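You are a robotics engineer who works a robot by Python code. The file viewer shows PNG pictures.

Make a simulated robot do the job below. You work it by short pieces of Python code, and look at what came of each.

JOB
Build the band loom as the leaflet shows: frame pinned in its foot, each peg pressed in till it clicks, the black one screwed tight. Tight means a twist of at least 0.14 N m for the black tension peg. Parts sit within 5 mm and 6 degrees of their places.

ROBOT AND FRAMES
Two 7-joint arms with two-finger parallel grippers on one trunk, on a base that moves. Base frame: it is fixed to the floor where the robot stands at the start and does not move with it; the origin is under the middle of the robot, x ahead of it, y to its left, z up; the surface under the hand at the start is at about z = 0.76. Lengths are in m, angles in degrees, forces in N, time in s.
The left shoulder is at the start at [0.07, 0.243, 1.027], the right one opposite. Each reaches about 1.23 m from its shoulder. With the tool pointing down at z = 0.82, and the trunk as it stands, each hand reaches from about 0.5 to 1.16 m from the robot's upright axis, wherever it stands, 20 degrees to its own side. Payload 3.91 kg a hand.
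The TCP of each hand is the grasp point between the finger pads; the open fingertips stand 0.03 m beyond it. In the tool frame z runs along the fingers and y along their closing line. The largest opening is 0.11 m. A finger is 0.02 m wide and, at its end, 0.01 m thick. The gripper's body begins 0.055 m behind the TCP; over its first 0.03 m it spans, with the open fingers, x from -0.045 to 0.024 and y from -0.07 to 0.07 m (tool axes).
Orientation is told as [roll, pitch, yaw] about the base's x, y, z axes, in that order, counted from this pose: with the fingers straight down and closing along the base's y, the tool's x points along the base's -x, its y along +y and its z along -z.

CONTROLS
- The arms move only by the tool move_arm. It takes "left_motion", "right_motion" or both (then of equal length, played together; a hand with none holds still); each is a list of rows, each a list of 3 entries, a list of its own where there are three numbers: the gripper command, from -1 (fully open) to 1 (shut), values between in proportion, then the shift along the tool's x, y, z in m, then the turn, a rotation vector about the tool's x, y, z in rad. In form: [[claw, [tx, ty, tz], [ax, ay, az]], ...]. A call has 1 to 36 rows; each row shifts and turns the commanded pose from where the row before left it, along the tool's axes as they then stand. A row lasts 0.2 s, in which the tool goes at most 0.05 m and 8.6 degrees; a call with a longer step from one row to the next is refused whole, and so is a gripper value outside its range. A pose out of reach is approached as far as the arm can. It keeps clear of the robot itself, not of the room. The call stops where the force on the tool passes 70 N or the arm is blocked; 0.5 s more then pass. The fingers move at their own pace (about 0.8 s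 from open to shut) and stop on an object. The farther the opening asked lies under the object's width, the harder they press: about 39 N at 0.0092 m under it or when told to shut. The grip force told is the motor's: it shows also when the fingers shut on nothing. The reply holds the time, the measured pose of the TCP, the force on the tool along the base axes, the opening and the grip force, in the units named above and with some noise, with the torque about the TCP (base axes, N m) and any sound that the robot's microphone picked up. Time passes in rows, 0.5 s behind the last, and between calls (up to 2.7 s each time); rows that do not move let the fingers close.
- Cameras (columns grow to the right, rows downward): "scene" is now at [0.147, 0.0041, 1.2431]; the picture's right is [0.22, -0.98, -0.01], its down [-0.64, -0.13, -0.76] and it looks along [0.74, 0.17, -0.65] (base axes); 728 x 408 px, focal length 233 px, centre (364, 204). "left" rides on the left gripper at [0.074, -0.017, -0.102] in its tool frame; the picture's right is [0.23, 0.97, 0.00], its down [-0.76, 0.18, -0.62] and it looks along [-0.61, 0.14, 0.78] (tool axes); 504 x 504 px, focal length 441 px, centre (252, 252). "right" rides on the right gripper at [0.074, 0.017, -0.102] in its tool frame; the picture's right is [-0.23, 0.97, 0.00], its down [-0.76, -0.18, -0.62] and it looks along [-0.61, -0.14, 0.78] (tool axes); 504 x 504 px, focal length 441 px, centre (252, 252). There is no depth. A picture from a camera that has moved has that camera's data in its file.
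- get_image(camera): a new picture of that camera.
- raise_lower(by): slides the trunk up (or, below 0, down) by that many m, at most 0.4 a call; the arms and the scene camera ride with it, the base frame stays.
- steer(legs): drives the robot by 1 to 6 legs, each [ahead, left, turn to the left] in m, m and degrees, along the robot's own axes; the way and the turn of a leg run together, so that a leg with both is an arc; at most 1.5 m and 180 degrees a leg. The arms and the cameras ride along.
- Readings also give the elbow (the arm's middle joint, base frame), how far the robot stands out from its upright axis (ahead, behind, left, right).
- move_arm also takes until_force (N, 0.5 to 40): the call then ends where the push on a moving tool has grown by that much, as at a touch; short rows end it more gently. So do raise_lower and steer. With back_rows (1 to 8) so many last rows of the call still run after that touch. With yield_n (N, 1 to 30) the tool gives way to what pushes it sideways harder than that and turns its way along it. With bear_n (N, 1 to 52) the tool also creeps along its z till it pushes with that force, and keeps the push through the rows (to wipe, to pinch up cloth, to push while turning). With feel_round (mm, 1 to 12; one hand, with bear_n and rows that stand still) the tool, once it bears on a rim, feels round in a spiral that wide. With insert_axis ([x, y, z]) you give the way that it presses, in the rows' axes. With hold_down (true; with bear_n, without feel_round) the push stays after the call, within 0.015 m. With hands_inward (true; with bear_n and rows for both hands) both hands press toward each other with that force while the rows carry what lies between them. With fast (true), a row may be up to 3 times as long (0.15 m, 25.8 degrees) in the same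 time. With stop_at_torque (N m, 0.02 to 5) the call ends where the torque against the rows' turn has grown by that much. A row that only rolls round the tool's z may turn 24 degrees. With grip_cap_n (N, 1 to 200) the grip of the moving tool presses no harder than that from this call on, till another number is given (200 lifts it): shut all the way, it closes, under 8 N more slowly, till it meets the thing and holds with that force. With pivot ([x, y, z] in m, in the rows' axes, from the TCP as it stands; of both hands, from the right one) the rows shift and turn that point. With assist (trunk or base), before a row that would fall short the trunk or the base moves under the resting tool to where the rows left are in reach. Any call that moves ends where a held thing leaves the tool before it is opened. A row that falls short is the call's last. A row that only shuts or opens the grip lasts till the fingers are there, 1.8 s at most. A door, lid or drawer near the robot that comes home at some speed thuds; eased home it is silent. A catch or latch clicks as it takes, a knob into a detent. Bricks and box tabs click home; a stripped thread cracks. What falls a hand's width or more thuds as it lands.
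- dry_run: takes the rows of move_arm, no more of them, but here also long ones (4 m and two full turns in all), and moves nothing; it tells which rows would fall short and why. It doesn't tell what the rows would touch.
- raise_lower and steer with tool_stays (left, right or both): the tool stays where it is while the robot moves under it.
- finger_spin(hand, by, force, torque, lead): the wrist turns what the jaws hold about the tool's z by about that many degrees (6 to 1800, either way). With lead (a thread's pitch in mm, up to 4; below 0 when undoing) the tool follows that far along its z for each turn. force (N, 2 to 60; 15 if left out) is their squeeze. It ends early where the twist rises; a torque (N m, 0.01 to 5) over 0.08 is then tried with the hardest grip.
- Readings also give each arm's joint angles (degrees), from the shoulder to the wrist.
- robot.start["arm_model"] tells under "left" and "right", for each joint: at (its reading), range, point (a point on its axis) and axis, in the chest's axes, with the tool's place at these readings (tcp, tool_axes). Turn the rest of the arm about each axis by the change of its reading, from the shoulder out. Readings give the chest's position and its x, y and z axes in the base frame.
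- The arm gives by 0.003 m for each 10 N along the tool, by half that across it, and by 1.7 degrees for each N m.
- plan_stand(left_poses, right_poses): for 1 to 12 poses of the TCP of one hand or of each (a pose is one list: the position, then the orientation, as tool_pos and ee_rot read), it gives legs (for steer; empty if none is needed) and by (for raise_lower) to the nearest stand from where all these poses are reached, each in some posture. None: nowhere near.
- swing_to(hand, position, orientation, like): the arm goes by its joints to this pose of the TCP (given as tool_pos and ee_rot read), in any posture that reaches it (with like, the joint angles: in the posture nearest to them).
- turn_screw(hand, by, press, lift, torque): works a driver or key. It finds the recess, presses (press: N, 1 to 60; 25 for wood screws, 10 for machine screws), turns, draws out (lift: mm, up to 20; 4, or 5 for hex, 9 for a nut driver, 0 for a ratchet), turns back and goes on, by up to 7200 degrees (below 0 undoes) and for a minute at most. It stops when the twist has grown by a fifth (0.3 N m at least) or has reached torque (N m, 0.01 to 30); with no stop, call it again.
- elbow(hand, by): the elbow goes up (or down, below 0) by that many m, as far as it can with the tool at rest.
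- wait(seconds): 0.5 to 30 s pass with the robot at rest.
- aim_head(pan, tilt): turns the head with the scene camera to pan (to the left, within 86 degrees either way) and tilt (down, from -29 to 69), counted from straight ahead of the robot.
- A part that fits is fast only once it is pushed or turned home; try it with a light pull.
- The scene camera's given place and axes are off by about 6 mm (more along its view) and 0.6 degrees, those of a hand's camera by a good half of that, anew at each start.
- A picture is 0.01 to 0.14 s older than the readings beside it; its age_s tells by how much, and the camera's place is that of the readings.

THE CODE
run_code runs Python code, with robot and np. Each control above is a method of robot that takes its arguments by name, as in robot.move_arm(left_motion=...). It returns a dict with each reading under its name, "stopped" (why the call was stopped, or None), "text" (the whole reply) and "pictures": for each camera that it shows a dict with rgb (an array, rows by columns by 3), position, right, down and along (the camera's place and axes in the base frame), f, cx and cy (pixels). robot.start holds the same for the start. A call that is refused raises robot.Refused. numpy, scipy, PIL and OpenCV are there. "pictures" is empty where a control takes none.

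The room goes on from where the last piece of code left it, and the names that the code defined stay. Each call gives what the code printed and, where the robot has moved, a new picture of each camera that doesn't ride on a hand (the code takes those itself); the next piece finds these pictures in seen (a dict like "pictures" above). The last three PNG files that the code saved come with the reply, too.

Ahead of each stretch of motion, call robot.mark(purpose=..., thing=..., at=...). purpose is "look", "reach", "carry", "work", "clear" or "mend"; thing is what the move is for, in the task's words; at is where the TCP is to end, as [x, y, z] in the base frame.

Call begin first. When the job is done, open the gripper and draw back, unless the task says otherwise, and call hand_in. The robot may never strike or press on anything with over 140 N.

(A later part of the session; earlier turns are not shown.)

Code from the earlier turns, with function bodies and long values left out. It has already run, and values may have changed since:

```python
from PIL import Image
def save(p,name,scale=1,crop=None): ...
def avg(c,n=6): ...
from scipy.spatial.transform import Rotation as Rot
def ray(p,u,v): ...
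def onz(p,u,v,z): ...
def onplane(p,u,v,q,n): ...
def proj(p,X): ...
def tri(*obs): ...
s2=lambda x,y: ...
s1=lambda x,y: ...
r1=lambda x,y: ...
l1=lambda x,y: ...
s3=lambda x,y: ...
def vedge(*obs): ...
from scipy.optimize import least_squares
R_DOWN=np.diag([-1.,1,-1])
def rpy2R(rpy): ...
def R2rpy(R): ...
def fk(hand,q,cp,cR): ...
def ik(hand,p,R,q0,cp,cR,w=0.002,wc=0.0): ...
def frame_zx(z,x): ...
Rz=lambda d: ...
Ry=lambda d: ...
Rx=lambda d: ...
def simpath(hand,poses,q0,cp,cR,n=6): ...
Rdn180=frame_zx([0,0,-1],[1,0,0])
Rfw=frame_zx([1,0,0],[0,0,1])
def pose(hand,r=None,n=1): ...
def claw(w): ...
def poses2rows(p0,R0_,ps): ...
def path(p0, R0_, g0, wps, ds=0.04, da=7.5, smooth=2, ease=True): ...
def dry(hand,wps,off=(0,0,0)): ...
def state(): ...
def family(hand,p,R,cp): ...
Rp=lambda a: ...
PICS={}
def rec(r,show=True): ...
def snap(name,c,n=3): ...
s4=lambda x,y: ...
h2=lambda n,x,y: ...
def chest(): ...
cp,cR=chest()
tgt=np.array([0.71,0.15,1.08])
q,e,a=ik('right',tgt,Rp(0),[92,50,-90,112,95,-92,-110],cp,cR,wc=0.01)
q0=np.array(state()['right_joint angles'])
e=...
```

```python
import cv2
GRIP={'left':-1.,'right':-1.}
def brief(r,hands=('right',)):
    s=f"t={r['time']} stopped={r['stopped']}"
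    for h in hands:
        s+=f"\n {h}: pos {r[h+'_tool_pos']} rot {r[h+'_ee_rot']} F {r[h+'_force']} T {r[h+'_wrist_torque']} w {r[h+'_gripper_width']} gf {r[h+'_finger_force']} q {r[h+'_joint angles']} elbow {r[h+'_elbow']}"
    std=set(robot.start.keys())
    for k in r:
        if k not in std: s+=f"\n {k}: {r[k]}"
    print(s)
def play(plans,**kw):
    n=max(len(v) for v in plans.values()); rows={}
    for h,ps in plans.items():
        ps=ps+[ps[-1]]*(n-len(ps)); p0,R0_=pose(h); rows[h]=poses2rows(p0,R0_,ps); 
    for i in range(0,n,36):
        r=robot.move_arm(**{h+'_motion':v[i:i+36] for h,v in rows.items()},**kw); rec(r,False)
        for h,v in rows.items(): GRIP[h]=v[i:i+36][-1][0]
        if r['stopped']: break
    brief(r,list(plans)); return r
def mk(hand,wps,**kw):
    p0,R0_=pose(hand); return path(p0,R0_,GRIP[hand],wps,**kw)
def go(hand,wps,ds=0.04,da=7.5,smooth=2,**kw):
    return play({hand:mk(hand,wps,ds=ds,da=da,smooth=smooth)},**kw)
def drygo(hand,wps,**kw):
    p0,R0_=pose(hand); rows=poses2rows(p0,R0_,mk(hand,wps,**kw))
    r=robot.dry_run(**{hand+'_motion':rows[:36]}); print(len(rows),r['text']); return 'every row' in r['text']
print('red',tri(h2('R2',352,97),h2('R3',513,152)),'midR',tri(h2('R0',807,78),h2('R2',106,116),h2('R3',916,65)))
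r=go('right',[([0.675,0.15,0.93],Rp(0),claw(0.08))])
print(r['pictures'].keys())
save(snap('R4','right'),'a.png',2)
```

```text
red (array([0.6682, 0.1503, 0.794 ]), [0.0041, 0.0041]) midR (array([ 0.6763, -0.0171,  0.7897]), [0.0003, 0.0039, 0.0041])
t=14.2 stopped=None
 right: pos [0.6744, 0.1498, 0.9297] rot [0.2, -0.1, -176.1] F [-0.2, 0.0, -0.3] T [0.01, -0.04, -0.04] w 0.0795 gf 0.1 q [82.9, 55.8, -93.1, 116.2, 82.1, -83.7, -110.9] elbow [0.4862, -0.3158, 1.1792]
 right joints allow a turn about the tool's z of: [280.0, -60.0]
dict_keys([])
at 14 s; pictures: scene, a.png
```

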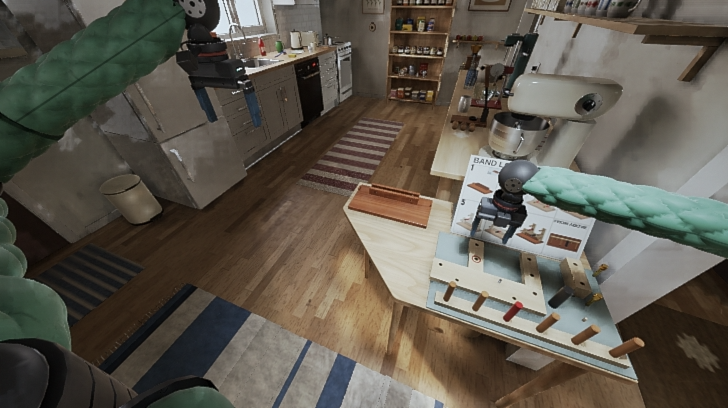

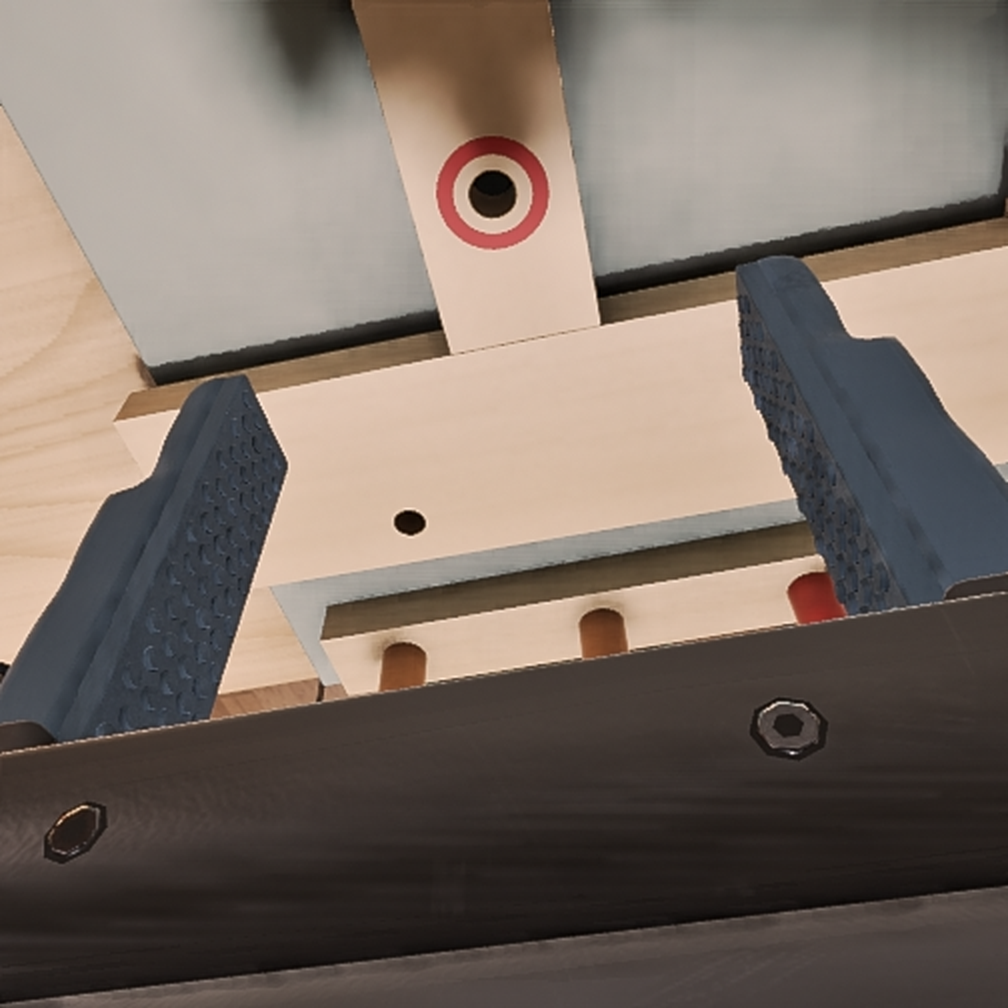

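```python
def blob(n,x,y,rad,sc=2):
    # centroid of a dark hole; x,y,rad in scaled picture coordinates
    im=PICS[n]['rgb'].astype(np.float32).mean(2); u,v,r_=x/sc,y/sc,rad/sc*1.6
    K=8; x0,y0=max(0,int(u-r_-1)),max(0,int(v-r_-1)); pa=im[y0:int(v+r_+2),x0:int(u+r_+2)]
    pa=cv2.resize(pa,None,fx=K,fy=K,interpolation=cv2.INTER_CUBIC)
    yy,xx=np.mgrid[:pa.shape[0],:pa.shape[1]]; X=x0+(xx+.5)/K;Y=y0+(yy+.5)/K; d=np.hypot(X-u,Y-v)
    hi=np.median(pa[(d>r_*.8)&(d<r_)]); lo=np.percentile(pa[d<r_*.45],80)
    m=(pa<(hi+lo)/2)&(d<r_*.9)
    return X[m].mean(),Y[m].mean(),2*np.sqrt(m.sum()/np.pi)/K
OBS=[]  # (pic,point,u,v,sigma)
def ob(n,pt,x,y,s=0.7,sc=2): OBS.append((n,pt,x/sc,y/sc,s))
def obh(n,pt,x,y,rad):
    u,v,d=blob(n,x,y,rad); OBS.append((n,pt,u,v,0.3)); return d
for a in [('R0','topR',817,219,13),('R0','midR',807,78,15),('R0','bn',537,192,13),('R0','bf',575,329,12),
          ('R1','topR',731,109,10),('R1','topM',994,32,11),('R1','bn',526,84,10),('R1','bf',556,193,9),
          ('R2','topR',139,214,10),('R2','midR',106,116,11),('R2','topM',369,198,9),('R2','red',352,97,9),
          ('R3','red',513,152,14),('R3','midR',916,65,17),('R3','lowL',322,335,13),('R3','pinL',452,383,11),('R3','pinR',774,322,12),
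          ('R4','red',492,193,23),('R4','pinL',409,522,15)]:
    print(a[:2],round(obh(*a),2),end='; ')
ob('R3','lowR',904,220,0.5);ob('R2','lowR',69,6,1)
ob('R2','jL',376,21);ob('R2','jR',305,27);ob('R3','jL',484,260);ob('R3','jR',581,240);ob('R4','jL',451,355);ob('R4','jR',600,324)
ob('R3','cTL',260,305);ob('R4','cTL',113,422);ob('R3','cBL',313,439);ob('R3','jR2',854,184);ob('R2','jR2',120,41)
ob('R3','rack',385,479);ob('R4','rack',321,640)
ob('R0','p1',461,131,.5);ob('R1','p1',471,35,.5)
# nominal mount
def camR(p): return np.c_[p['right'],p['down'],p['along']]
def orth(M): return Rot.from_matrix(M).as_matrix()
MOUNT={}
for h,ns in [('right',['R0','R1','R2','R3','R4']),('left',['L0','L1','L2'])]:
    ts=[PICS[n]['R'].T@(PICS[n]['position']-PICS[n]['tcp']) for n in ns]
    Rs=Rot.from_matrix([PICS[n]['R'].T@camR(PICS[n]) for n in ns])
    MOUNT[h]=(np.mean(ts,0),Rs.mean().as_matrix()); print('\n',h,np.array(ts),np.degrees((Rs*Rs.mean().inv()).as_rotvec()))
def toolpose(p):
    t,M=MOUNT[p['cam']]; R=orth(camR(p))@M.T; return p['position']-R@t,R
FING={'right':[(0,-.0551,161,393),(1,-.0551,210,480),(0,.0551,837,245),(1,.0551,837,362),(0,-.03975,245,375),(1,-.03975,288,466),(0,.03975,736,267)],
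      'left':[(0,-.055,168,252),(1,-.055,168,368),(0,.055,865,401),(1,.055,814,490)]}
def pin(Xc): return 252+440.9*Xc[:2]/Xc[2]
CAL={'right':np.zeros(6),'left':np.zeros(6)}
def mount(h,c=None):
    c=CAL[h] if c is None else c; t,M=MOUNT[h]; return t+c[:3],Rot.from_rotvec(c[3:]).as_matrix()@M
PRE=['R0','R1','L0','L1']
PLANES=[['topR','midR','topM','red','lowL','pinL','pinR','lowR','jL','jR','cTL','cBL','jR2'],['bn','bf']]
def BA(usef=1,verbose=True):
    pics=sorted({o[0] for o in OBS}); pts=sorted({o[1] for o in OBS})
    X0=[]
    for k in pts:
        oo=[(PICS[o[0]],o[2],o[3]) for o in OBS if o[1]==k]
        X0.append(tri(*oo)[0] if len(oo)>1 else onz(*oo[0],0.79))
    TP={n:toolpose(PICS[n]) for n in pics}; npi=len(pics)
    def f(x,detail=False):
        c={'right':x[:6],'left':x[6:12]}; fg=x[12:15]; od=x[15:18]; dp=x[18:18+6*npi].reshape(-1,6); X=dict(zip(pts,x[18+6*npi:].reshape(-1,3)))
        mo={h:mount(h,c[h]) for h in c}; cams={}
        for n,d in zip(pics,dp):
            p,R=TP[n]; p=p+d[:3]; R=Rot.from_rotvec(d[3:]).as_matrix()@R
            if n in PRE: Q=Rz(np.degrees(od[2])); p=Q@p+[od[0],od[1],0]; R=Q@R
            t,M=mo[PICS[n]['cam']]; cams[n]=(p+R@t,R@M)
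        res=[(pin(cams[n][1].T@(X[k]-cams[n][0]))-[u,v])/s for n,k,u,v,s in OBS]
        fr=[]
        for h in FING:
            t,M=mo[h]
            for i,y,u,v in FING[h]: fr.append(usef*(pin(M.T@(np.array([(1-2*i)*(0.01+fg[0]),y+np.sign(y)*fg[1],0.03+fg[2]])-t))-[u/2,v/2])/1.0)
        if detail: return res,fr,X,dp
        pl=[(X[k][2]-np.mean([X[j][2] for j in g if j in X]))/1e-4 for g in PLANES for k in g if k in X]
        return np.r_[np.ravel(res),np.ravel(fr),pl,x[:12]/np.tile([.003]*3+[.006]*3,2),fg/[.001,.0005,.001],od/[.002,.002,.003],(dp/([.0004]*3+[.0012]*3)).ravel()]
    s=least_squares(f,np.r_[np.zeros(18+6*npi),np.ravel(X0)],x_scale=1e-3,loss='soft_l1',f_scale=2)
    res,fr,X,dp=f(s.x,True); sd=np.sqrt(np.diag(np.linalg.inv(s.jac.T@s.jac)))
    if verbose:
        print('cost',s.cost,'\nright',s.x[:3]*1e3,np.degrees(s.x[3:6]),'sd',sd[:3]*1e3,np.degrees(sd[3:6]),'\nleft',s.x[6:9]*1e3,np.degrees(s.x[9:12]),'sd',sd[6:9]*1e3,'\nfing',s.x[12:15]*1e3,'odo',s.x[15:18]*1e3)
        print('big',[(o[0],o[1],(r_*o[4]).round(1).tolist()) for o,r_ in zip(OBS,res) if np.abs(r_).max()>2],'fing res',np.abs(fr).max())
    return s.x,X,dict(zip(pics,dp))
x,X,dp=BA(0); x,X,dp=BA(1)
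for k in X: print(k,X[k])
print({k:(v*1e3).round(1).tolist() for k,v in dp.items()})
```

```text
('R0', 'topR') 12.48; ('R0', 'midR') 14.6; ('R0', 'bn') 12.95; ('R0', 'bf') 10.94; ('R1', 'topR') 9.58; ('R1', 'topM') 10.1; ('R1', 'bn') 9.46; ('R1', 'bf') 8.25; ('R2', 'topR') 8.65; ('R2', 'midR') 9.54; ('R2', 'topM') 8.95; ('R2', 'red') 9.96; ('R3', 'red') 14.85; ('R3', 'midR') 16.07; ('R3', 'lowL') 11.94; ('R3', 'pinL') 9.69; ('R3', 'pinR') 10.54; ('R4', 'red') 23.97; ('R4', 'pinL') 13.77; 
 right [[ 0.0745  0.0164 -0.102 ]
 [ 0.0755  0.0183 -0.1027]
 [ 0.0744  0.0166 -0.1016]
 [ 0.0747  0.0171 -0.0999]
 [ 0.0742  0.0189 -0.0997]] [[-0.0672 -0.0369  0.0228]
 [ 0.0706 -0.0299 -0.0498]
 [-0.0956  0.042   0.0927]
 [ 0.0597  0.0676 -0.0971]
 [ 0.0325 -0.0428  0.0315]]

 left [[ 0.0725 -0.0162 -0.1011]
 [ 0.072  -0.0168 -0.1026]
 [ 0.074  -0.0186 -0.1012]] [[ 0.0623 -0.0757 -0.0192]
 [ 0.0761  0.0131  0.0386]
 [-0.1385  0.0625 -0.0193]]
cost 7.238444650710182 
right [-0.3895 -0.0432  0.0032] [-0.3384 -0.1643 -0.0799] sd [1.3499 1.123  2.9999] [0.1177 0.1555 0.2304] 
left [-0. -0.  0.] [ 0. -0. -0.] sd [3. 3. 3.] 
fing [ 0. -0. -0.] odo [ 0.2855  0.9391 -0.088 ]
big [] fing res 0.0
cost 16.060290961421586 
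right [-1.4465  0.5715  1.0499] [-0.2734 -0.0504 -0.1012] sd [0.812  0.3628 1.328 ] [0.0708 0.1156 0.1433] 
left [-1.2119 -2.3637  6.438 ] [0.0354 0.0279 0.108 ] sd [0.9238 0.9483 1.415 ] 
fing [-0.1438  0.9986 -0.634 ] odo [ 0.142   0.8374 -0.1376]
big [] fing res 2.0259639365416717
bf [ 0.7644 -0.1348  0.8119]
bn [ 0.6924 -0.1399  0.8119]
cBL [0.5396 0.2765 0.7945]
cTL [0.6173 0.2799 0.7946]
jL [0.6231 0.1709 0.7946]
jR [0.6257 0.126  0.7946]
jR2 [0.632  0.0065 0.7945]
lowL [0.5975 0.2546 0.7945]
lowR [ 0.6121 -0.0176  0.7945]
midR [ 0.6767 -0.0143  0.7945]
p1 [ 0.6544 -0.1654  0.8279]
pinL [0.5614 0.1977 0.7946]
pinR [0.5697 0.0378 0.7945]
rack [0.5048 0.2467 0.79  ]
red [0.6682 0.1505 0.7945]
topM [0.7341 0.1541 0.7946]
topR [ 0.7427 -0.011   0.7946]
{'R0': [-0.2, 0.2, 0.0, 0.6, 0.5, 0.3], 'R1': [0.2, -0.1, -0.0, -0.7, -0.9, -0.5], 'R2': [-0.0, -0.1, -0.0, -0.5, 0.3, 0.4], 'R3': [0.0, -0.4, 0.2, -1.0, 0.1, -0.2], 'R4': [0.0, 0.5, -0.2, 0.3, -0.2, -0.0]}
at 14 s; pictures: none, as the robot has not moved
```

```python
print(PICS['L2']['position'],PICS['L2']['along']); p=snap('Lx','left',1); print(p['position'],p['along'])
def nominal(s):
    a=np.radians(13.2)*s; b=np.radians(38.56)
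    al=np.array([-np.sin(b)*np.cos(a),-np.sin(b)*np.sin(a),np.cos(b)]); ri=np.array([-np.sin(a),np.cos(a),0])
    return np.array([0.074,0.0172*s,-0.102]),np.c_[ri,np.cross(al,ri),al]
for h,s in [('right',1),('left',-1)]:
    print(np.degrees(Rot.from_matrix(nominal(s)[1]@MOUNT[h][1].T).as_rotvec())); MOUNT[h]=nominal(s)
for n in ['R0','R1','R2','R3','R4','L0','L1','L2','Lx']:
    p,R=toolpose(PICS[n]); print(n,p,R2rpy(R),PICS[n]['tcp'])
save(PICS['R4'],'a.png',6,(40,100,260,240)); save(PICS['R4'],'b.png',6,(280,60,504,200))
save(PICS['L0'],'c.png',4.5,(100,240,430,350))
```

```text
[0.3932 0.7795 1.3532] [ 0.5632  0.2663 -0.7822]
[0.3941 0.7778 1.3542] [ 0.5635  0.2652 -0.7824]
[-0.006  -0.0269 -0.0112]
[ 0.0479  0.0175 -0.0351]
R0 [ 0.6257 -0.1441  1.113 ] [ 0.0612 -0.01   -0.0339] [ 0.6262 -0.1434  1.113 ]
R1 [ 0.6243 -0.1429  1.3136] [0.0234 0.097  0.0386] [ 0.6258 -0.1439  1.3128]
R2 [0.5928 0.2486 1.3143] [-0.0105  0.0688 11.9961] [0.5933 0.2493 1.3148]
R3 [0.7107 0.1516 1.0792] [   0.0341   -0.0056 -175.714 ] [0.7099 0.1514 1.0814]
R4 [0.6747 0.1483 0.9274] [   0.1616   -0.1157 -176.1428] [0.6744 0.1498 0.9297]
L0 [0.6149 0.4365 1.0534] [ 0.0856  0.0068 -0.016 ] [0.6132 0.4356 1.0542]
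L1 [0.6154 0.4364 1.2537] [ 0.1715  0.1958 -0.0737] [0.6133 0.4362 1.2531]
L2 [0.4619 0.8118 1.2512] [ 0.0864  0.0451 11.9842] [0.4618 0.8129 1.252 ]
Lx [0.4628 0.81   1.2521] [ 0.0598  0.0536 11.9123] [0.4621 0.8108 1.2523]
at 14 s; pictures: a.png, b.png, c.png
```

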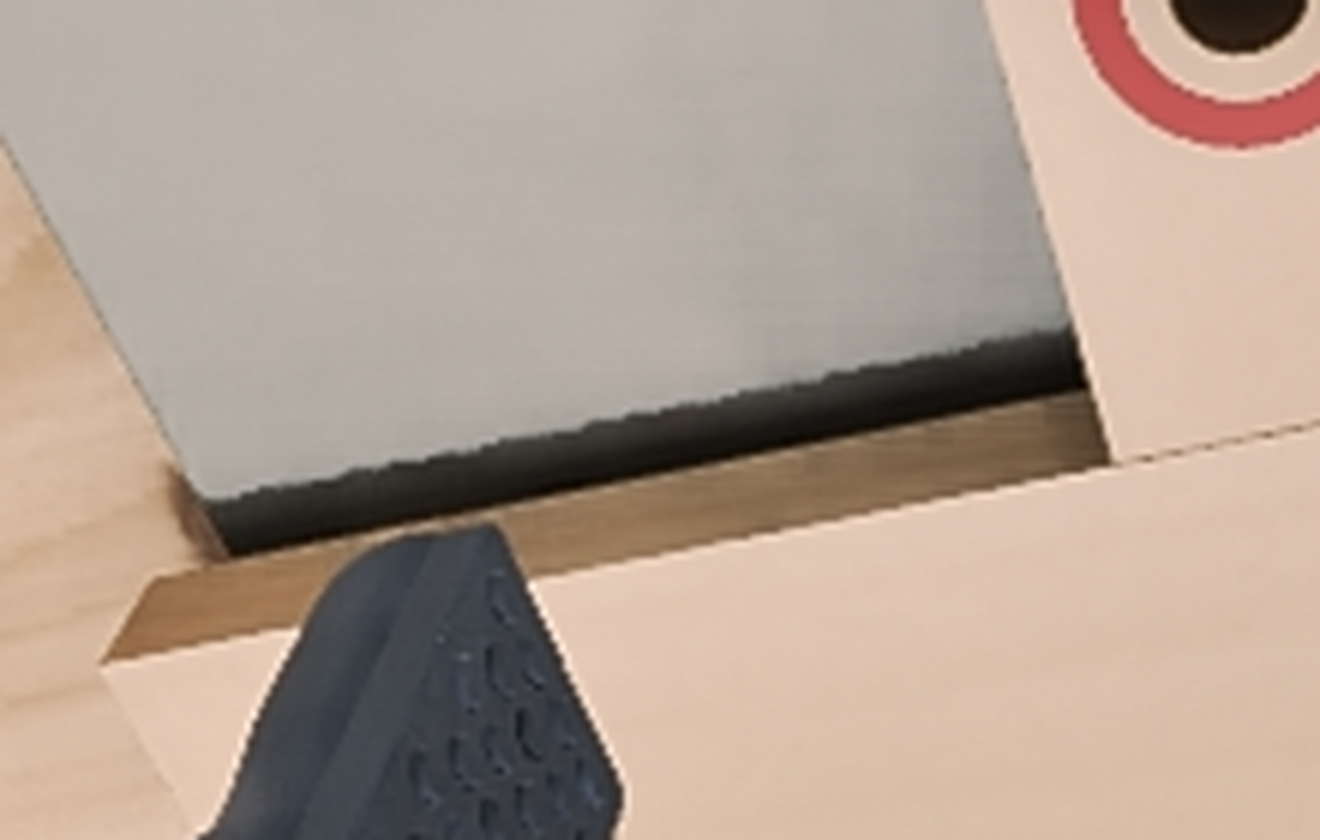

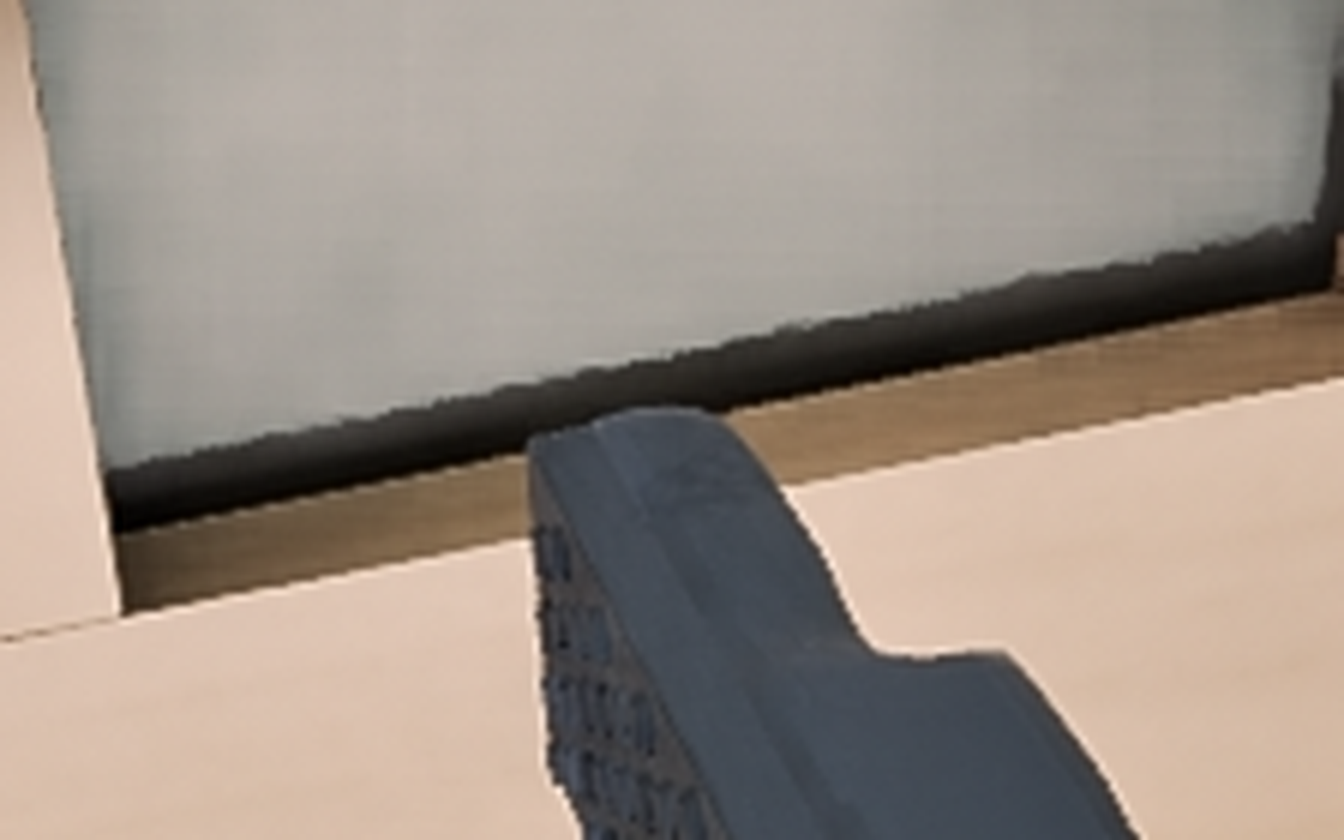

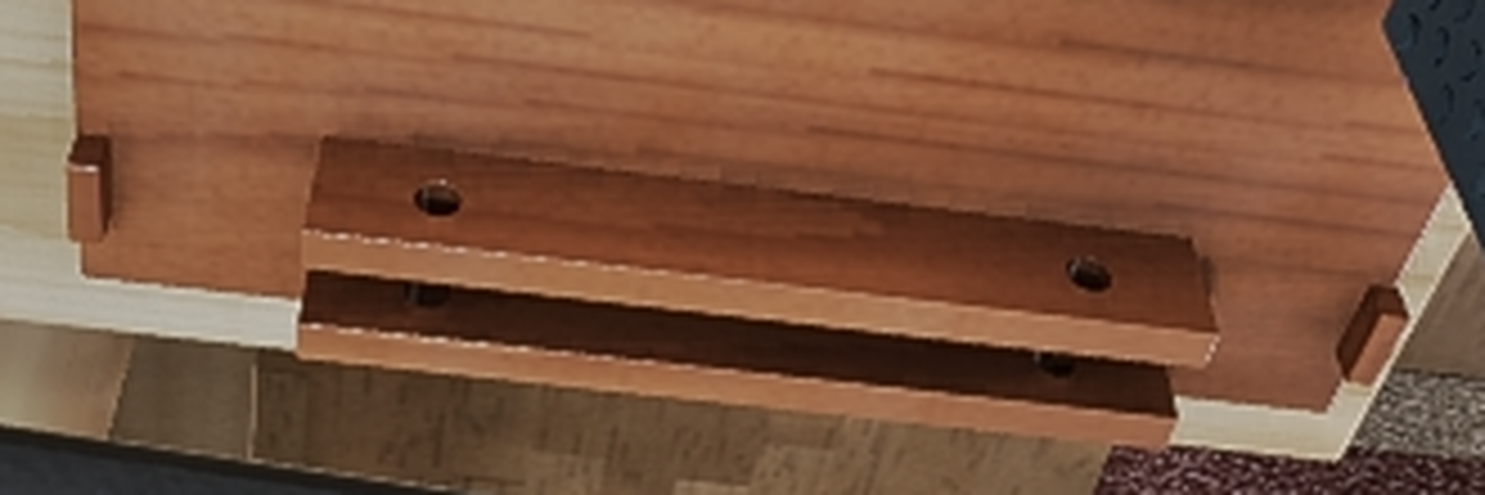

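```python
save(PICS['L1'],'a.png',2); save(PICS['R2'],'b.png',8,(270,90,440,230))
```

```text
at 14 s; pictures: a.png, b.png
```

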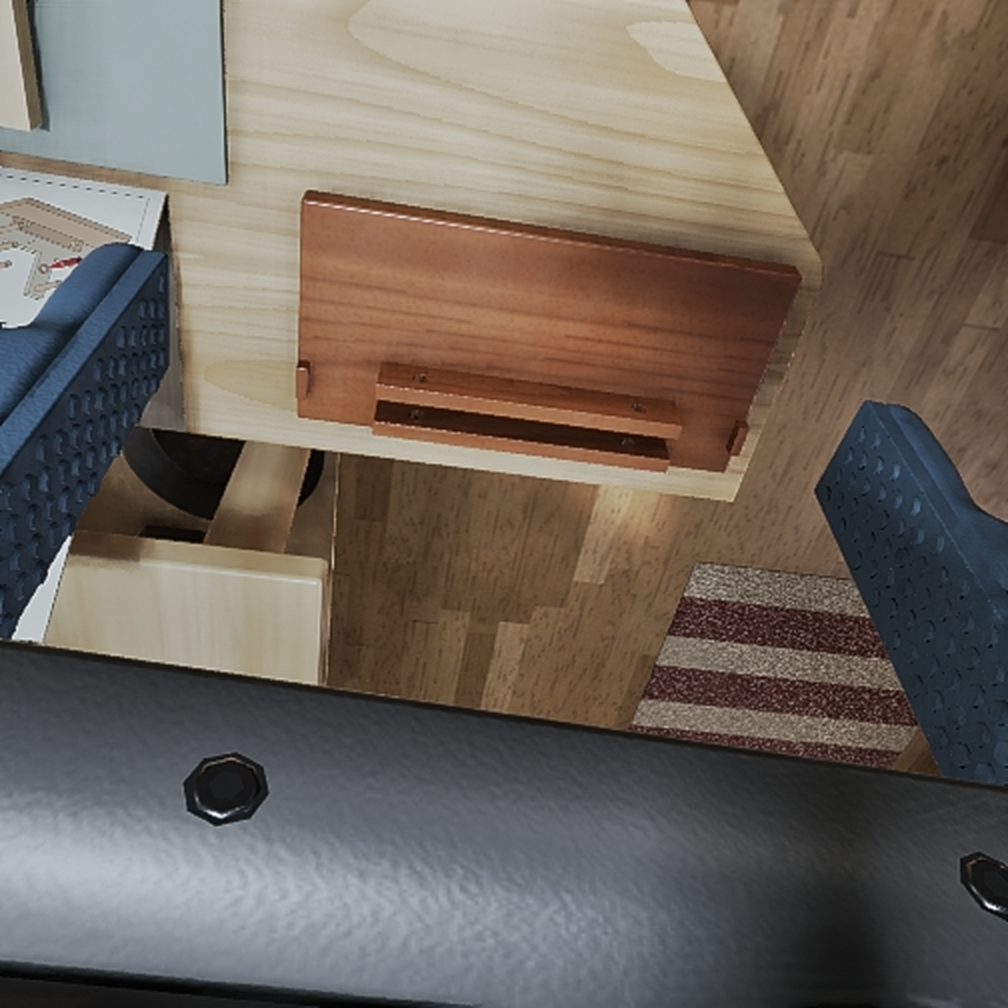

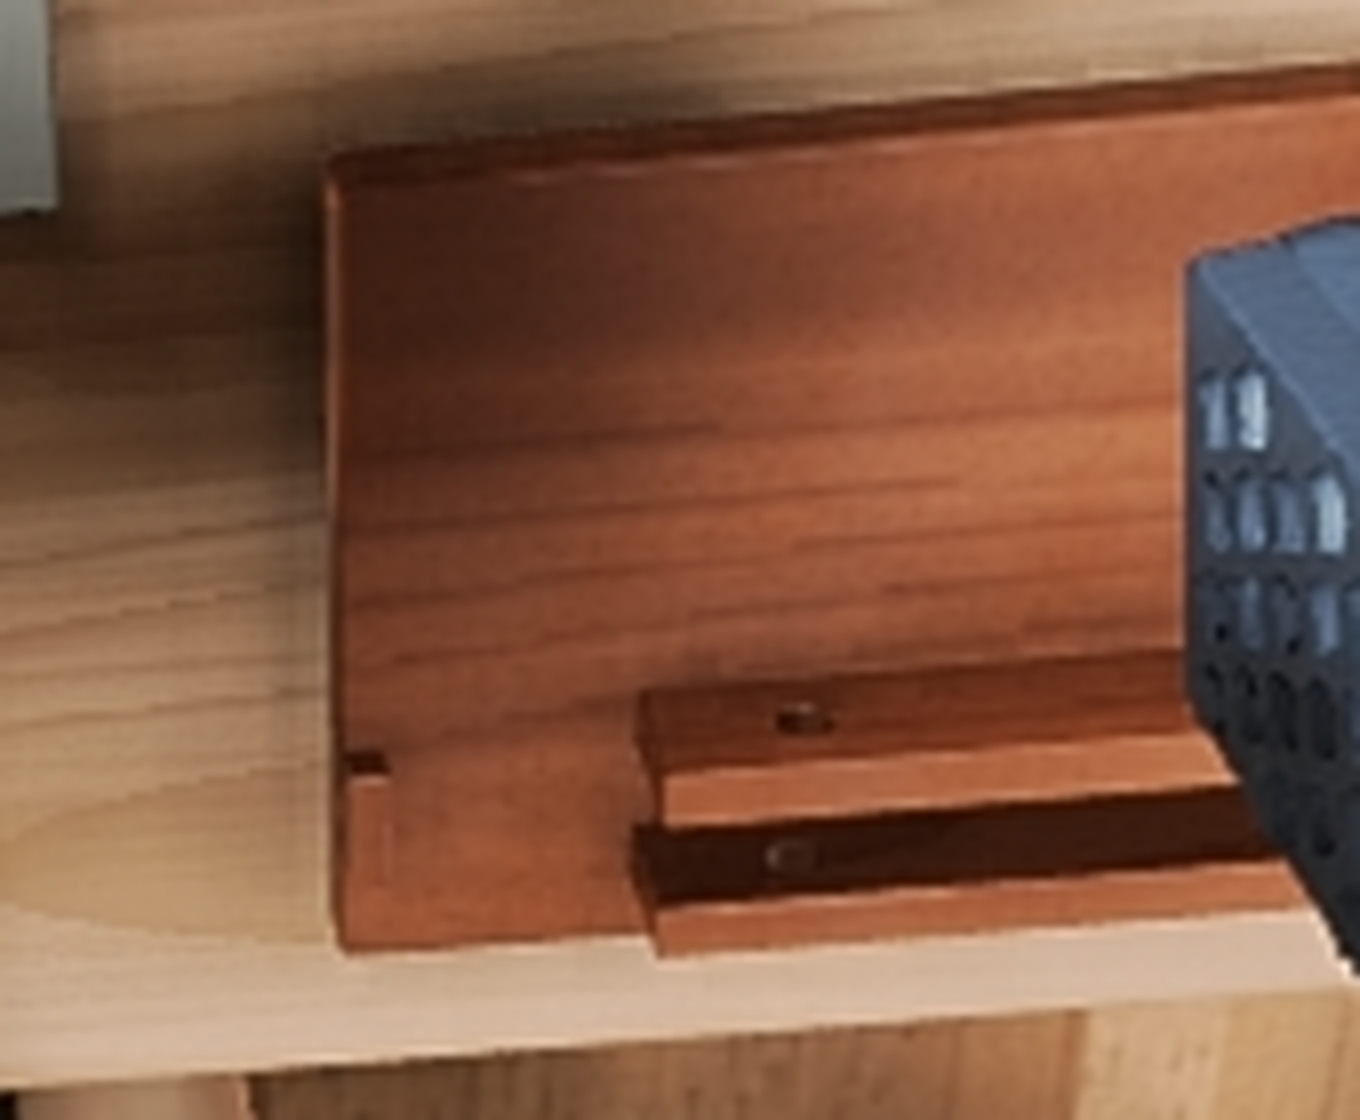

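```python
def obc(n,pt,x,y,sc,x0,y0,s=0.5): OBS.append((n,pt,x0+x/sc,y0+y/sc,s))
for k,(x,y) in dict(fhR=(438,198),fhL=(1089,274),r1R=(304,229),r2R=(302,268),r3R=(299,323),r4R=(297,358),r0R=(322,137),r1L=(1218,333),r2L=(1205,368),r3L=(1177,416),r4L=(1166,448),r0L=(1192,238),fBR=(82,274),fBL=(1325,411)).items(): obc('L0',k,x,y,4.5,100,240)
for k,(x,y) in dict(fhR=(805,718),r1R=(662,772),r2R=(661,828),r3R=(658,908),r4R=(657,958),r0R=(638,692),fBR=(345,953),mat=(57,210)).items(): obc('R2',k,x,y,8,270,90)
for k,(x,y) in dict(fhR=(421,377.5),fhL=(639,408),r1R=(377,385),r2R=(376,400),r3R=(373,421),r4R=(372,434),r0R=(381,363),r1L=(682,425),r2L=(678,438),r3L=(669,459),r4L=(666,471),r0L=(676,402),fBR=(298,416),fBL=(727,471),mat=(226,184),tabL=(733,501)).items(): ob('L1',k,x,y,0.7)
ob('L0','tabL',797,684);ob('L2','tabL',161,513)
PLANES+= [['r1R','r2R','r3R','r4R','r1L','r2L','r3L','r4L'],['r0R','r0L','fBR','fBL'],['fhR','fhL']]
x,X,dp=BA(1)
for k in X: print(k,X[k])
for n in dp: print(n,(dp[n][:3]*1e3).round(1),((PICS[n]['tcp']-toolpose(PICS[n])[0])*1e3).round(1))
def setcal(x): CAL['right']=x[:6];CAL['left']=x[6:12]
setcal(x)
def C(n,d=None):
    p=dict(PICS[n]); tp,R=toolpose(p); t,M=mount(p['cam'])
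    if d is not None: tp=tp+d[:3]; R=Rot.from_rotvec(d[3:]).as_matrix()@R
    p['position']=tp+R@t; p['right'],p['down'],p['along']=(R@M).T; return p
n_=Rz(3)@[1,0,0]
print('frame underside',onplane(C('R4'),65.5,196.5,X['cTL'],n_),onplane(C('R4'),57,210.7,X['cTL'],n_))
print('mat edge',[ (z,onz(C('R4'),40+230/6,100+553/6,z),onz(C('R3'),82,0,z),onz(C('R2'),272.5,5,z)) for z in (0.76,0.77)])
```

```text
cost 24.636716857929198 
right [-0.3502  1.0193  1.7203] [-0.2575 -0.1787  0.0175] sd [0.7594 0.3376 1.2961] [0.0688 0.1069 0.1184] 
left [-2.6832 -2.3758  6.3175] [0.0258 0.1994 0.1094] sd [0.7498 0.5533 1.2893] 
fing [-0.1451  1.0951 -0.7115] odo [-0.303   0.0097  0.3318]
big [] fing res 2.4832250665295987
bf [ 0.7645 -0.1354  0.8106]
bn [ 0.6923 -0.1404  0.8106]
cBL [0.5398 0.2769 0.7936]
cTL [0.6178 0.2802 0.7936]
fBL [0.9064 0.6831 0.7835]
fBR [0.9299 0.3487 0.7835]
fhL [0.8543 0.5916 0.8028]
fhR [0.865  0.433  0.8028]
jL [0.6233 0.1709 0.7936]
jR [0.6259 0.126  0.7936]
jR2 [0.632  0.0064 0.7936]
lowL [0.5979 0.2549 0.7936]
lowR [ 0.6119 -0.0178  0.7936]
mat [0.7711 0.2862 0.7704]
midR [ 0.6766 -0.0146  0.7936]
p1 [ 0.6543 -0.1659  0.8256]
pinL [0.5615 0.1979 0.7936]
pinR [0.5695 0.0378 0.7936]
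r0L [0.8538 0.6225 0.7835]
r0R [0.8695 0.4035 0.7835]
r1L [0.8533 0.6217 0.8169]
r1R [0.8685 0.4036 0.8169]
r2L [0.8652 0.6232 0.8169]
r2R [0.881  0.4046 0.8169]
r3L [0.8835 0.6232 0.8169]
r3R [0.8994 0.4058 0.8169]
r4L [0.8952 0.6249 0.8169]
r4R [0.9113 0.4068 0.8169]
rack [0.5053 0.2471 0.7896]
red [0.6685 0.1504 0.7936]
tabL [0.9491 0.7138 0.7598]
topM [0.7346 0.1539 0.7936]
topR [ 0.7428 -0.0114  0.7936]
L0 [-0.1 -0.  -0. ] [-1.7 -0.9  0.8]
L1 [ 0.1  0.  -0. ] [-2.1 -0.2 -0.6]
L2 [-0. -0.  0.] [-0.1  1.1  0.8]
R0 [-0.1  0.2  0.1] [0.5 0.7 0. ]
R1 [ 0.2 -0.1 -0. ] [ 1.5 -1.  -0.8]
R2 [-0.  -0.1  0. ] [0.5 0.7 0.5]
R3 [ 0.1 -0.4  0.1] [-0.8 -0.2  2.2]
R4 [-0.1  0.5 -0.2] [-0.3  1.5  2.3]
frame underside [0.6178 0.2797 0.7768] [0.6178 0.2796 0.7938]
mat edge [(0.76, array([0.6108, 0.279 , 0.76  ]), array([0.7422, 0.287 , 0.76  ]), array([0.6256, 0.2788, 0.76  ])), (0.77, array([0.616 , 0.2737, 0.77  ]), array([0.7433, 0.2834, 0.77  ]), array([0.6239, 0.2784, 0.77  ]))]
at 14 s; pictures: none, as the robot has not moved
```

```python
def pose(hand):
    p=robot.get_image(camera=hand)['pictures'][hand]; p['cam']=hand; return toolpose(p)
def snap(name,c,n=3):
    p=avg(c,n); p['cam']=c; PICS[name]=p
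    if c!='scene': p['tcp']=np.array(state()[c+'_tool_pos']); p['R']=rpy2R(state()[c+'_ee_rot'])
    return p
d=X['lowL']-X['lowR']; d2=X['pinL']-X['pinR']; print(np.degrees(np.arctan2(-d[0],d[1])),np.degrees(np.arctan2(-d2[0],d2[1])))
yawF=2.92; vF=Rz(yawF)@[1,0,0]; uF=Rz(yawF)@[0,1,0]
OF=(X['pinL']+X['pinR'])/2   # frame origin: between the pin holes on the face
FR={k:np.array([0,(X[k]-OF)@uF,(X[k]-OF)@vF]) for k in PLANES[0]}
for k in FR: print(k,FR[k])
RF0=np.c_[[0,0,-1],uF,vF]  # frame axes: depth, left, up
g=OF+uF*FR['red'][1]+vF*(FR['jL'][2]+0.015); g[2]=0.8040
Rg=Rz(yawF)@Rdn180
robot.mark(purpose='reach',thing='frame',at=g.tolist())
ps=mk('right',[(g+[0,0,0.05],Rg,claw(0.066)),(g,Rg,claw(0.066),2.5)])
r=play({'right':ps}); print(g,pose('right')[0],R2rpy(pose('right')[1]))
save(snap('R5','right'),'a.png',2)
```

```text
2.9503567589605293 2.862038155807326
topR [ 0.     -0.1381  0.1705]
midR [ 0.     -0.138   0.1043]
topM [0.     0.0273 0.1707]
red [0.     0.0272 0.1046]
lowL [0.     0.1352 0.0393]
pinL [0.     0.0802 0.0001]
pinR [ 0.     -0.0802 -0.0001]
lowR [ 0.     -0.1378  0.0395]
jL [0.     0.05   0.0605]
jR [0.     0.005  0.0608]
cTL [0.     0.1595 0.0605]
cBL [ 0.      0.1602 -0.0175]
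jR2 [ 0.     -0.1147  0.0607]
t=16.2 stopped=None
 right: pos [0.6395, 0.1519, 0.8053] rot [-0.1, 0.0, -177.2] F [-0.7, 0.6, -0.6] T [-0.01, -0.02, 0.03] w 0.0665 gf 0.1 q [74.5, 54.7, -97.3, 116.0, 72.4, -75.8, -106.8] elbow [0.4833, -0.3112, 1.1261]
 right joints allow a turn about the tool's z of: [280.0, -60.0]
[0.6395 0.1489 0.804 ] [0.6388 0.15   0.8048] [  -0.2339    0.0221 -176.9693]
at 16 s; pictures: scene, a.png
```

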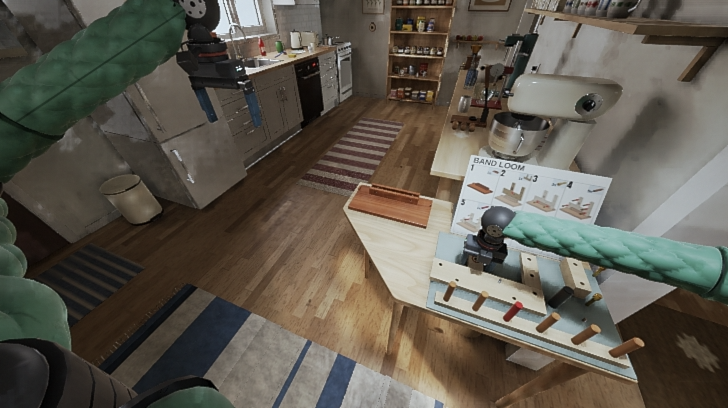

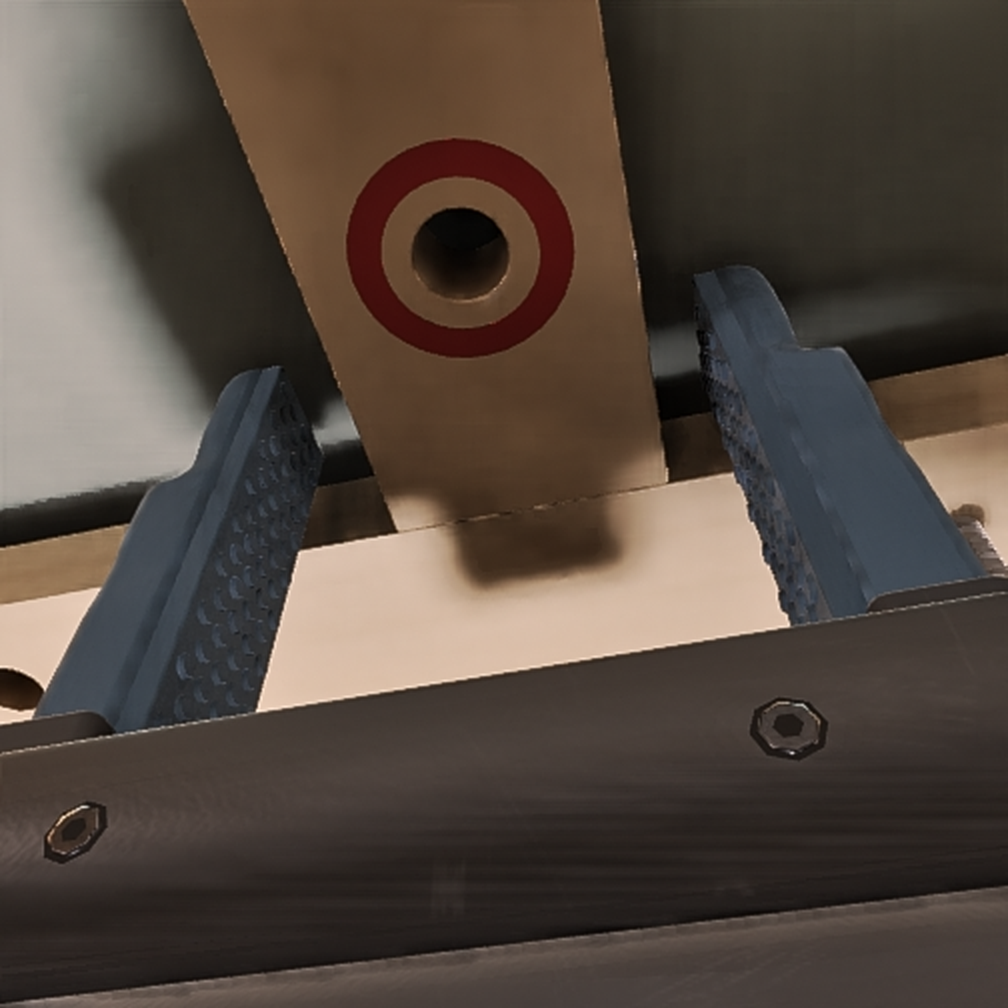

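```python
ob('R5','red',461,255,.5);ob('R5','jL',397,531);ob('R5','jR',668,482)
x,X,dp=BA(1); setcal(x); print({k:X[k] for k in ['red','pinL','pinR','fhL','fhR','mat']},{k:(v[:3]*1e3).round(1).tolist() for k,v in dp.items()})
def grip(hand,g,n=1,**kw):
    r=robot.move_arm(**{hand+'_motion':[[g,[0,0,0],[0,0,0]]]*n},**kw); rec(r,False); GRIP[hand]=g; brief(r,[hand]); return r
robot.mark(purpose='reach',thing='frame',at=g.tolist())
grip('right',1.0); snap('R6','right')
robot.mark(purpose='carry',thing='frame',at=[0.86,0.54,0.876])
go('right',[(g+[0,0,0.06],Rg,1,1.5),([0.65,0.19,0.98],Rp(15),1)])
save(snap('R7','right'),'b.png',2); save(PICS['R6'],'a.png',2)
```

```text
cost 28.140674153416555 
right [-0.0693  0.9764  1.5138] [-0.2668 -0.2136 -0.0037] sd [0.6803 0.3352 1.2511] [0.072  0.0923 0.118 ] 
left [-2.5353 -2.4816  6.1355] [0.0095 0.1968 0.0902] sd [0.7067 0.5359 1.2554] 
fing [-0.1157  1.2112 -0.6476] odo [-0.3087 -0.3627  0.1869]
big [] fing res 2.402634828220272
{'red': array([0.6684, 0.15  , 0.7939]), 'pinL': array([0.5613, 0.1975, 0.7939]), 'pinR': array([0.5694, 0.0373, 0.7939]), 'fhL': array([0.8542, 0.5912, 0.803 ]), 'fhR': array([0.8648, 0.4326, 0.803 ]), 'mat': array([0.7711, 0.2858, 0.7705])} {'L0': [-0.1, -0.0, -0.0], 'L1': [0.1, 0.0, -0.0], 'L2': [0.0, -0.0, 0.0], 'R0': [-0.1, 0.1, 0.1], 'R1': [0.1, -0.1, -0.0], 'R2': [-0.1, -0.2, 0.1], 'R3': [0.0, -0.6, 0.1], 'R4': [-0.2, 0.2, -0.1], 'R5': [0.3, 0.8, -0.0]}
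t=17.2 stopped=None
 right: pos [0.6394, 0.1519, 0.8058] rot [0.0, 0.0, -177.2] F [2.4, -0.1, 1.2] T [-0.16, 0.34, 0.03] w 0.0447 gf 38.6 q [74.5, 54.7, -97.3, 116.0, 72.4, -75.9, -106.9] elbow [0.4833, -0.3112, 1.1261]
 left_mean force: [0.0, -0.21, -0.07]
 right_mean force: [0.39, -0.49, 0.61]
 right joints allow a turn about the tool's z of: [280.0, -60.0]
t=19.2 stopped=None
 right: pos [0.6509, 0.1895, 0.9801] rot [-0.5, 15.2, -176.3] F [0.6, -0.2, -5.6] T [0.2, -0.06, 0.01] w 0.0445 gf 38.9 q [86.0, 54.6, -92.4, 125.3, 69.5, -83.4, -99.7] elbow [0.4933, -0.3053, 1.1972]
 right joints allow a turn about the tool's z of: [280.0, -70.0]
at 19 s; pictures: scene, b.png, a.png
```

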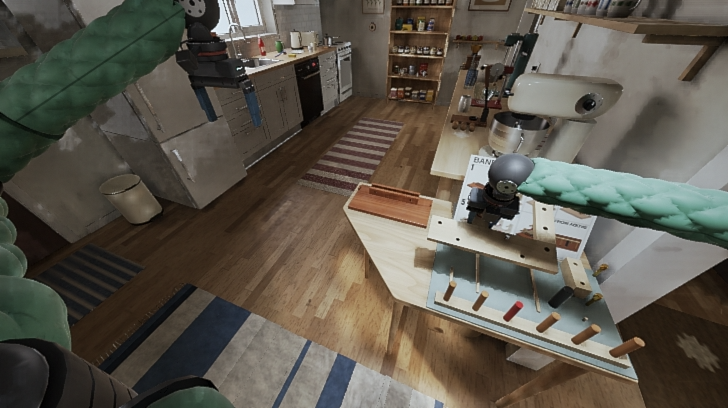

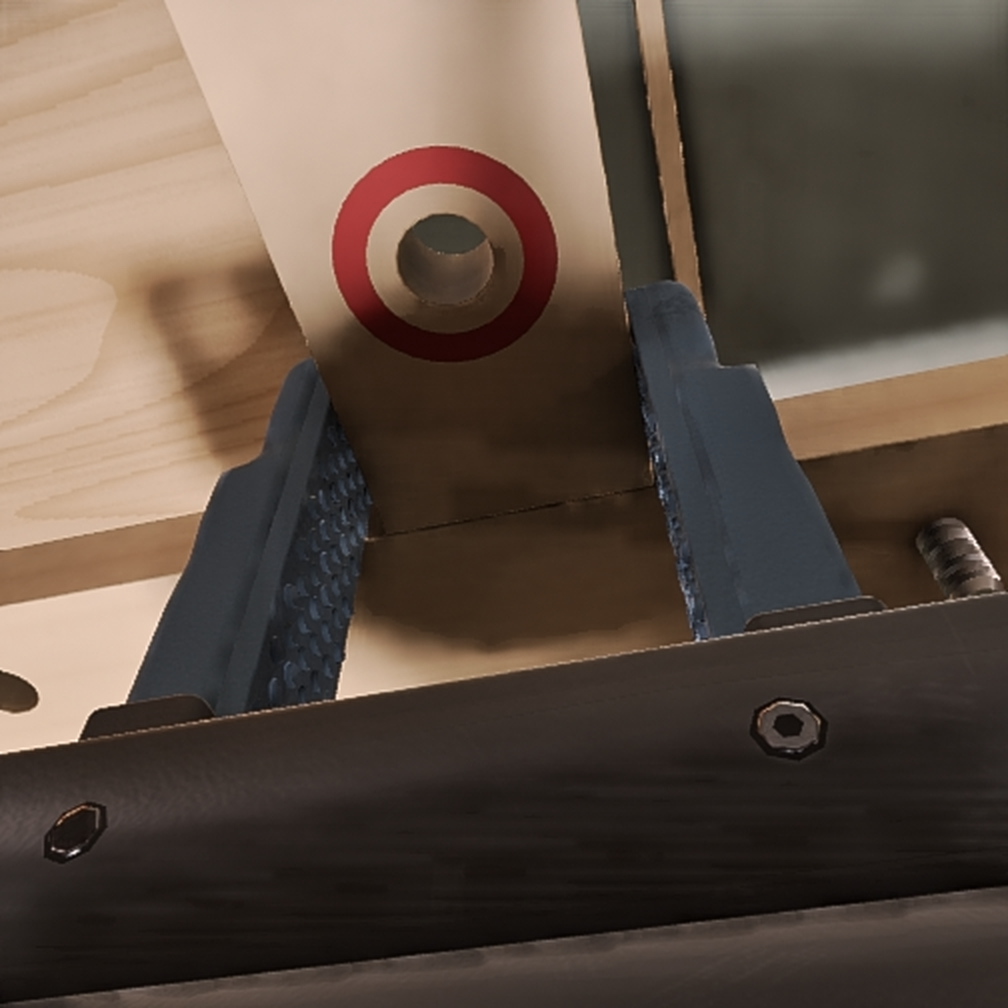

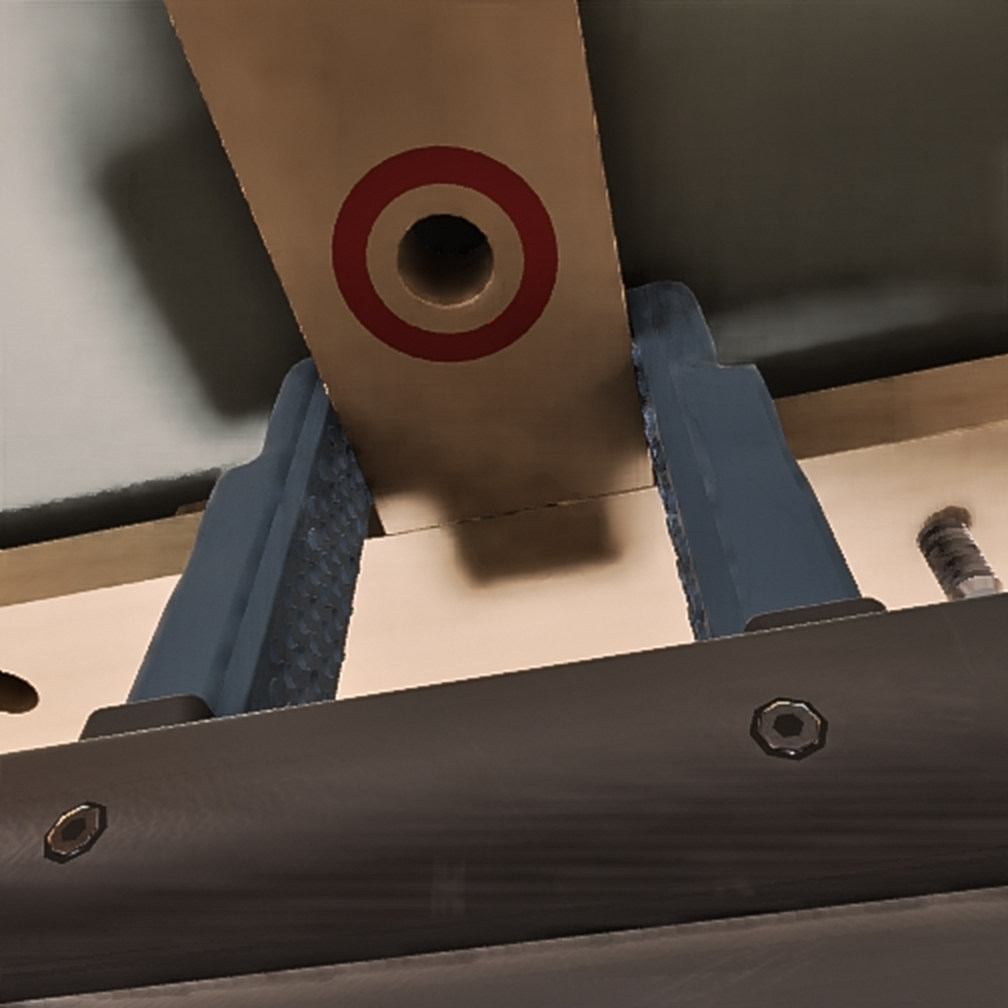

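```python
def TC(h):
    t,M=mount(h); return dict(position=t,right=M[:,0],down=M[:,1],along=M[:,2],f=440.9,cx=252,cy=252)
redT=onz(TC('right'),446/2,260.5/2,0.0109); print(redT,onz(TC('right'),384/2,536/2,0.0109),onz(TC('right'),654/2,486/2,0.0109),'stud',onz(TC('right'),941/2,540/2,0.0109))
OT=np.array([redT[0]-0.1046,-0.0273,0.0109])   # frame origin in tool axes (tool x = up, y = ?)
yawB=4.0; RB=Rz(yawB); Rins=RB@Rfw
print(Rins)
OT[1]=-0.0273*np.sign(Rins[1,1])
OB=(X['fhL']+X['fhR'])/2+RB@[0.0123,0,0]
tcp_seat=OB-Rins@OT; hov=tcp_seat+[0,0,0.048]; print(OB,tcp_seat)
wr=[([0.70,0.36,1.0],Rp(55),1),(hov+[-0.04,-0.02,0.03],Rins,1),(hov,Rins,1,1.5)]
wl=[([0.70,0.80,1.08],Rz(-45)@R_DOWN,-1),([0.84,0.76,0.99],Rz(-70)@R_DOWN,-1)]
ok=drygo('right',wr) and drygo('left',wl)
cp,cR=chest()
simpath('right',[('w',w[0],w[1]) for w in wr],state()['right_joint angles'],cp,cR)
if ok:
    robot.mark(purpose='carry',thing='frame',at=tcp_seat.tolist())
    play({'right':mk('right',wr),'left':mk('left',wl)})
    save(snap('R8','right'),'a.png',2); save(snap('L3','left'),'b.png',2); print(hov,pose('right')[0],R2rpy(pose('right')[1]))
```

```text
[0.0289 0.0003 0.0109] [-0.0151 -0.0226  0.0109] [-0.0151  0.0225  0.0109] stud [-0.0377  0.068   0.0109]
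[[ 0.      0.0698  0.9976]
 [ 0.     -0.9976  0.0698]
 [ 1.      0.      0.    ]]
[0.8718 0.5128 0.803 ] [0.859  0.5393 0.8787]
15 every row is in reach
14 every row is in reach
w          [ 86.  36. -99. 121.  26. -88. -81.] err (0, 0) elbow [ 0.58 -0.14  1.19]
w          [  78.   17. -103.   93.  -14.  -87.  -73.] err (0, 0) elbow [0.6  0.03 1.11]
w          [ 71.  15. -96.  84. -19. -80. -77.] err (0, 0) elbow [0.58 0.05 1.05]
t=23.3 stopped=None
 right: pos [0.8593, 0.5398, 0.9252] rot [45.8, 89.6, -130.3] F [-0.6, -0.1, -4.4] T [0.15, 0.11, 0.02] w 0.0445 gf 39.3 q [80.0, 12.2, -108.6, 84.6, -11.0, -84.3, -68.6] elbow [0.6077, 0.0636, 1.1168]
 left: pos [0.8379, 0.7607, 0.989] rot [0.0, 0.1, -69.8] F [0.1, -0.4, 0.2] T [0.03, 0.0, 0.01] w 0.1099 gf 0.1 q [81.2, 37.7, -78.3, 71.0, 80.9, -93.2, -49.5] elbow [0.3436, 0.8936, 1.1607]
 left joints allow a turn about the tool's z of: [120.0, -220.0]
 right joints allow a turn about the tool's z of: [290.0, -130.0]
[0.859  0.5393 0.9267] [0.8594 0.5418 0.9239] [  39.9645   89.5134 -136.3291]
at 23 s; pictures: scene, a.png, b.png
```

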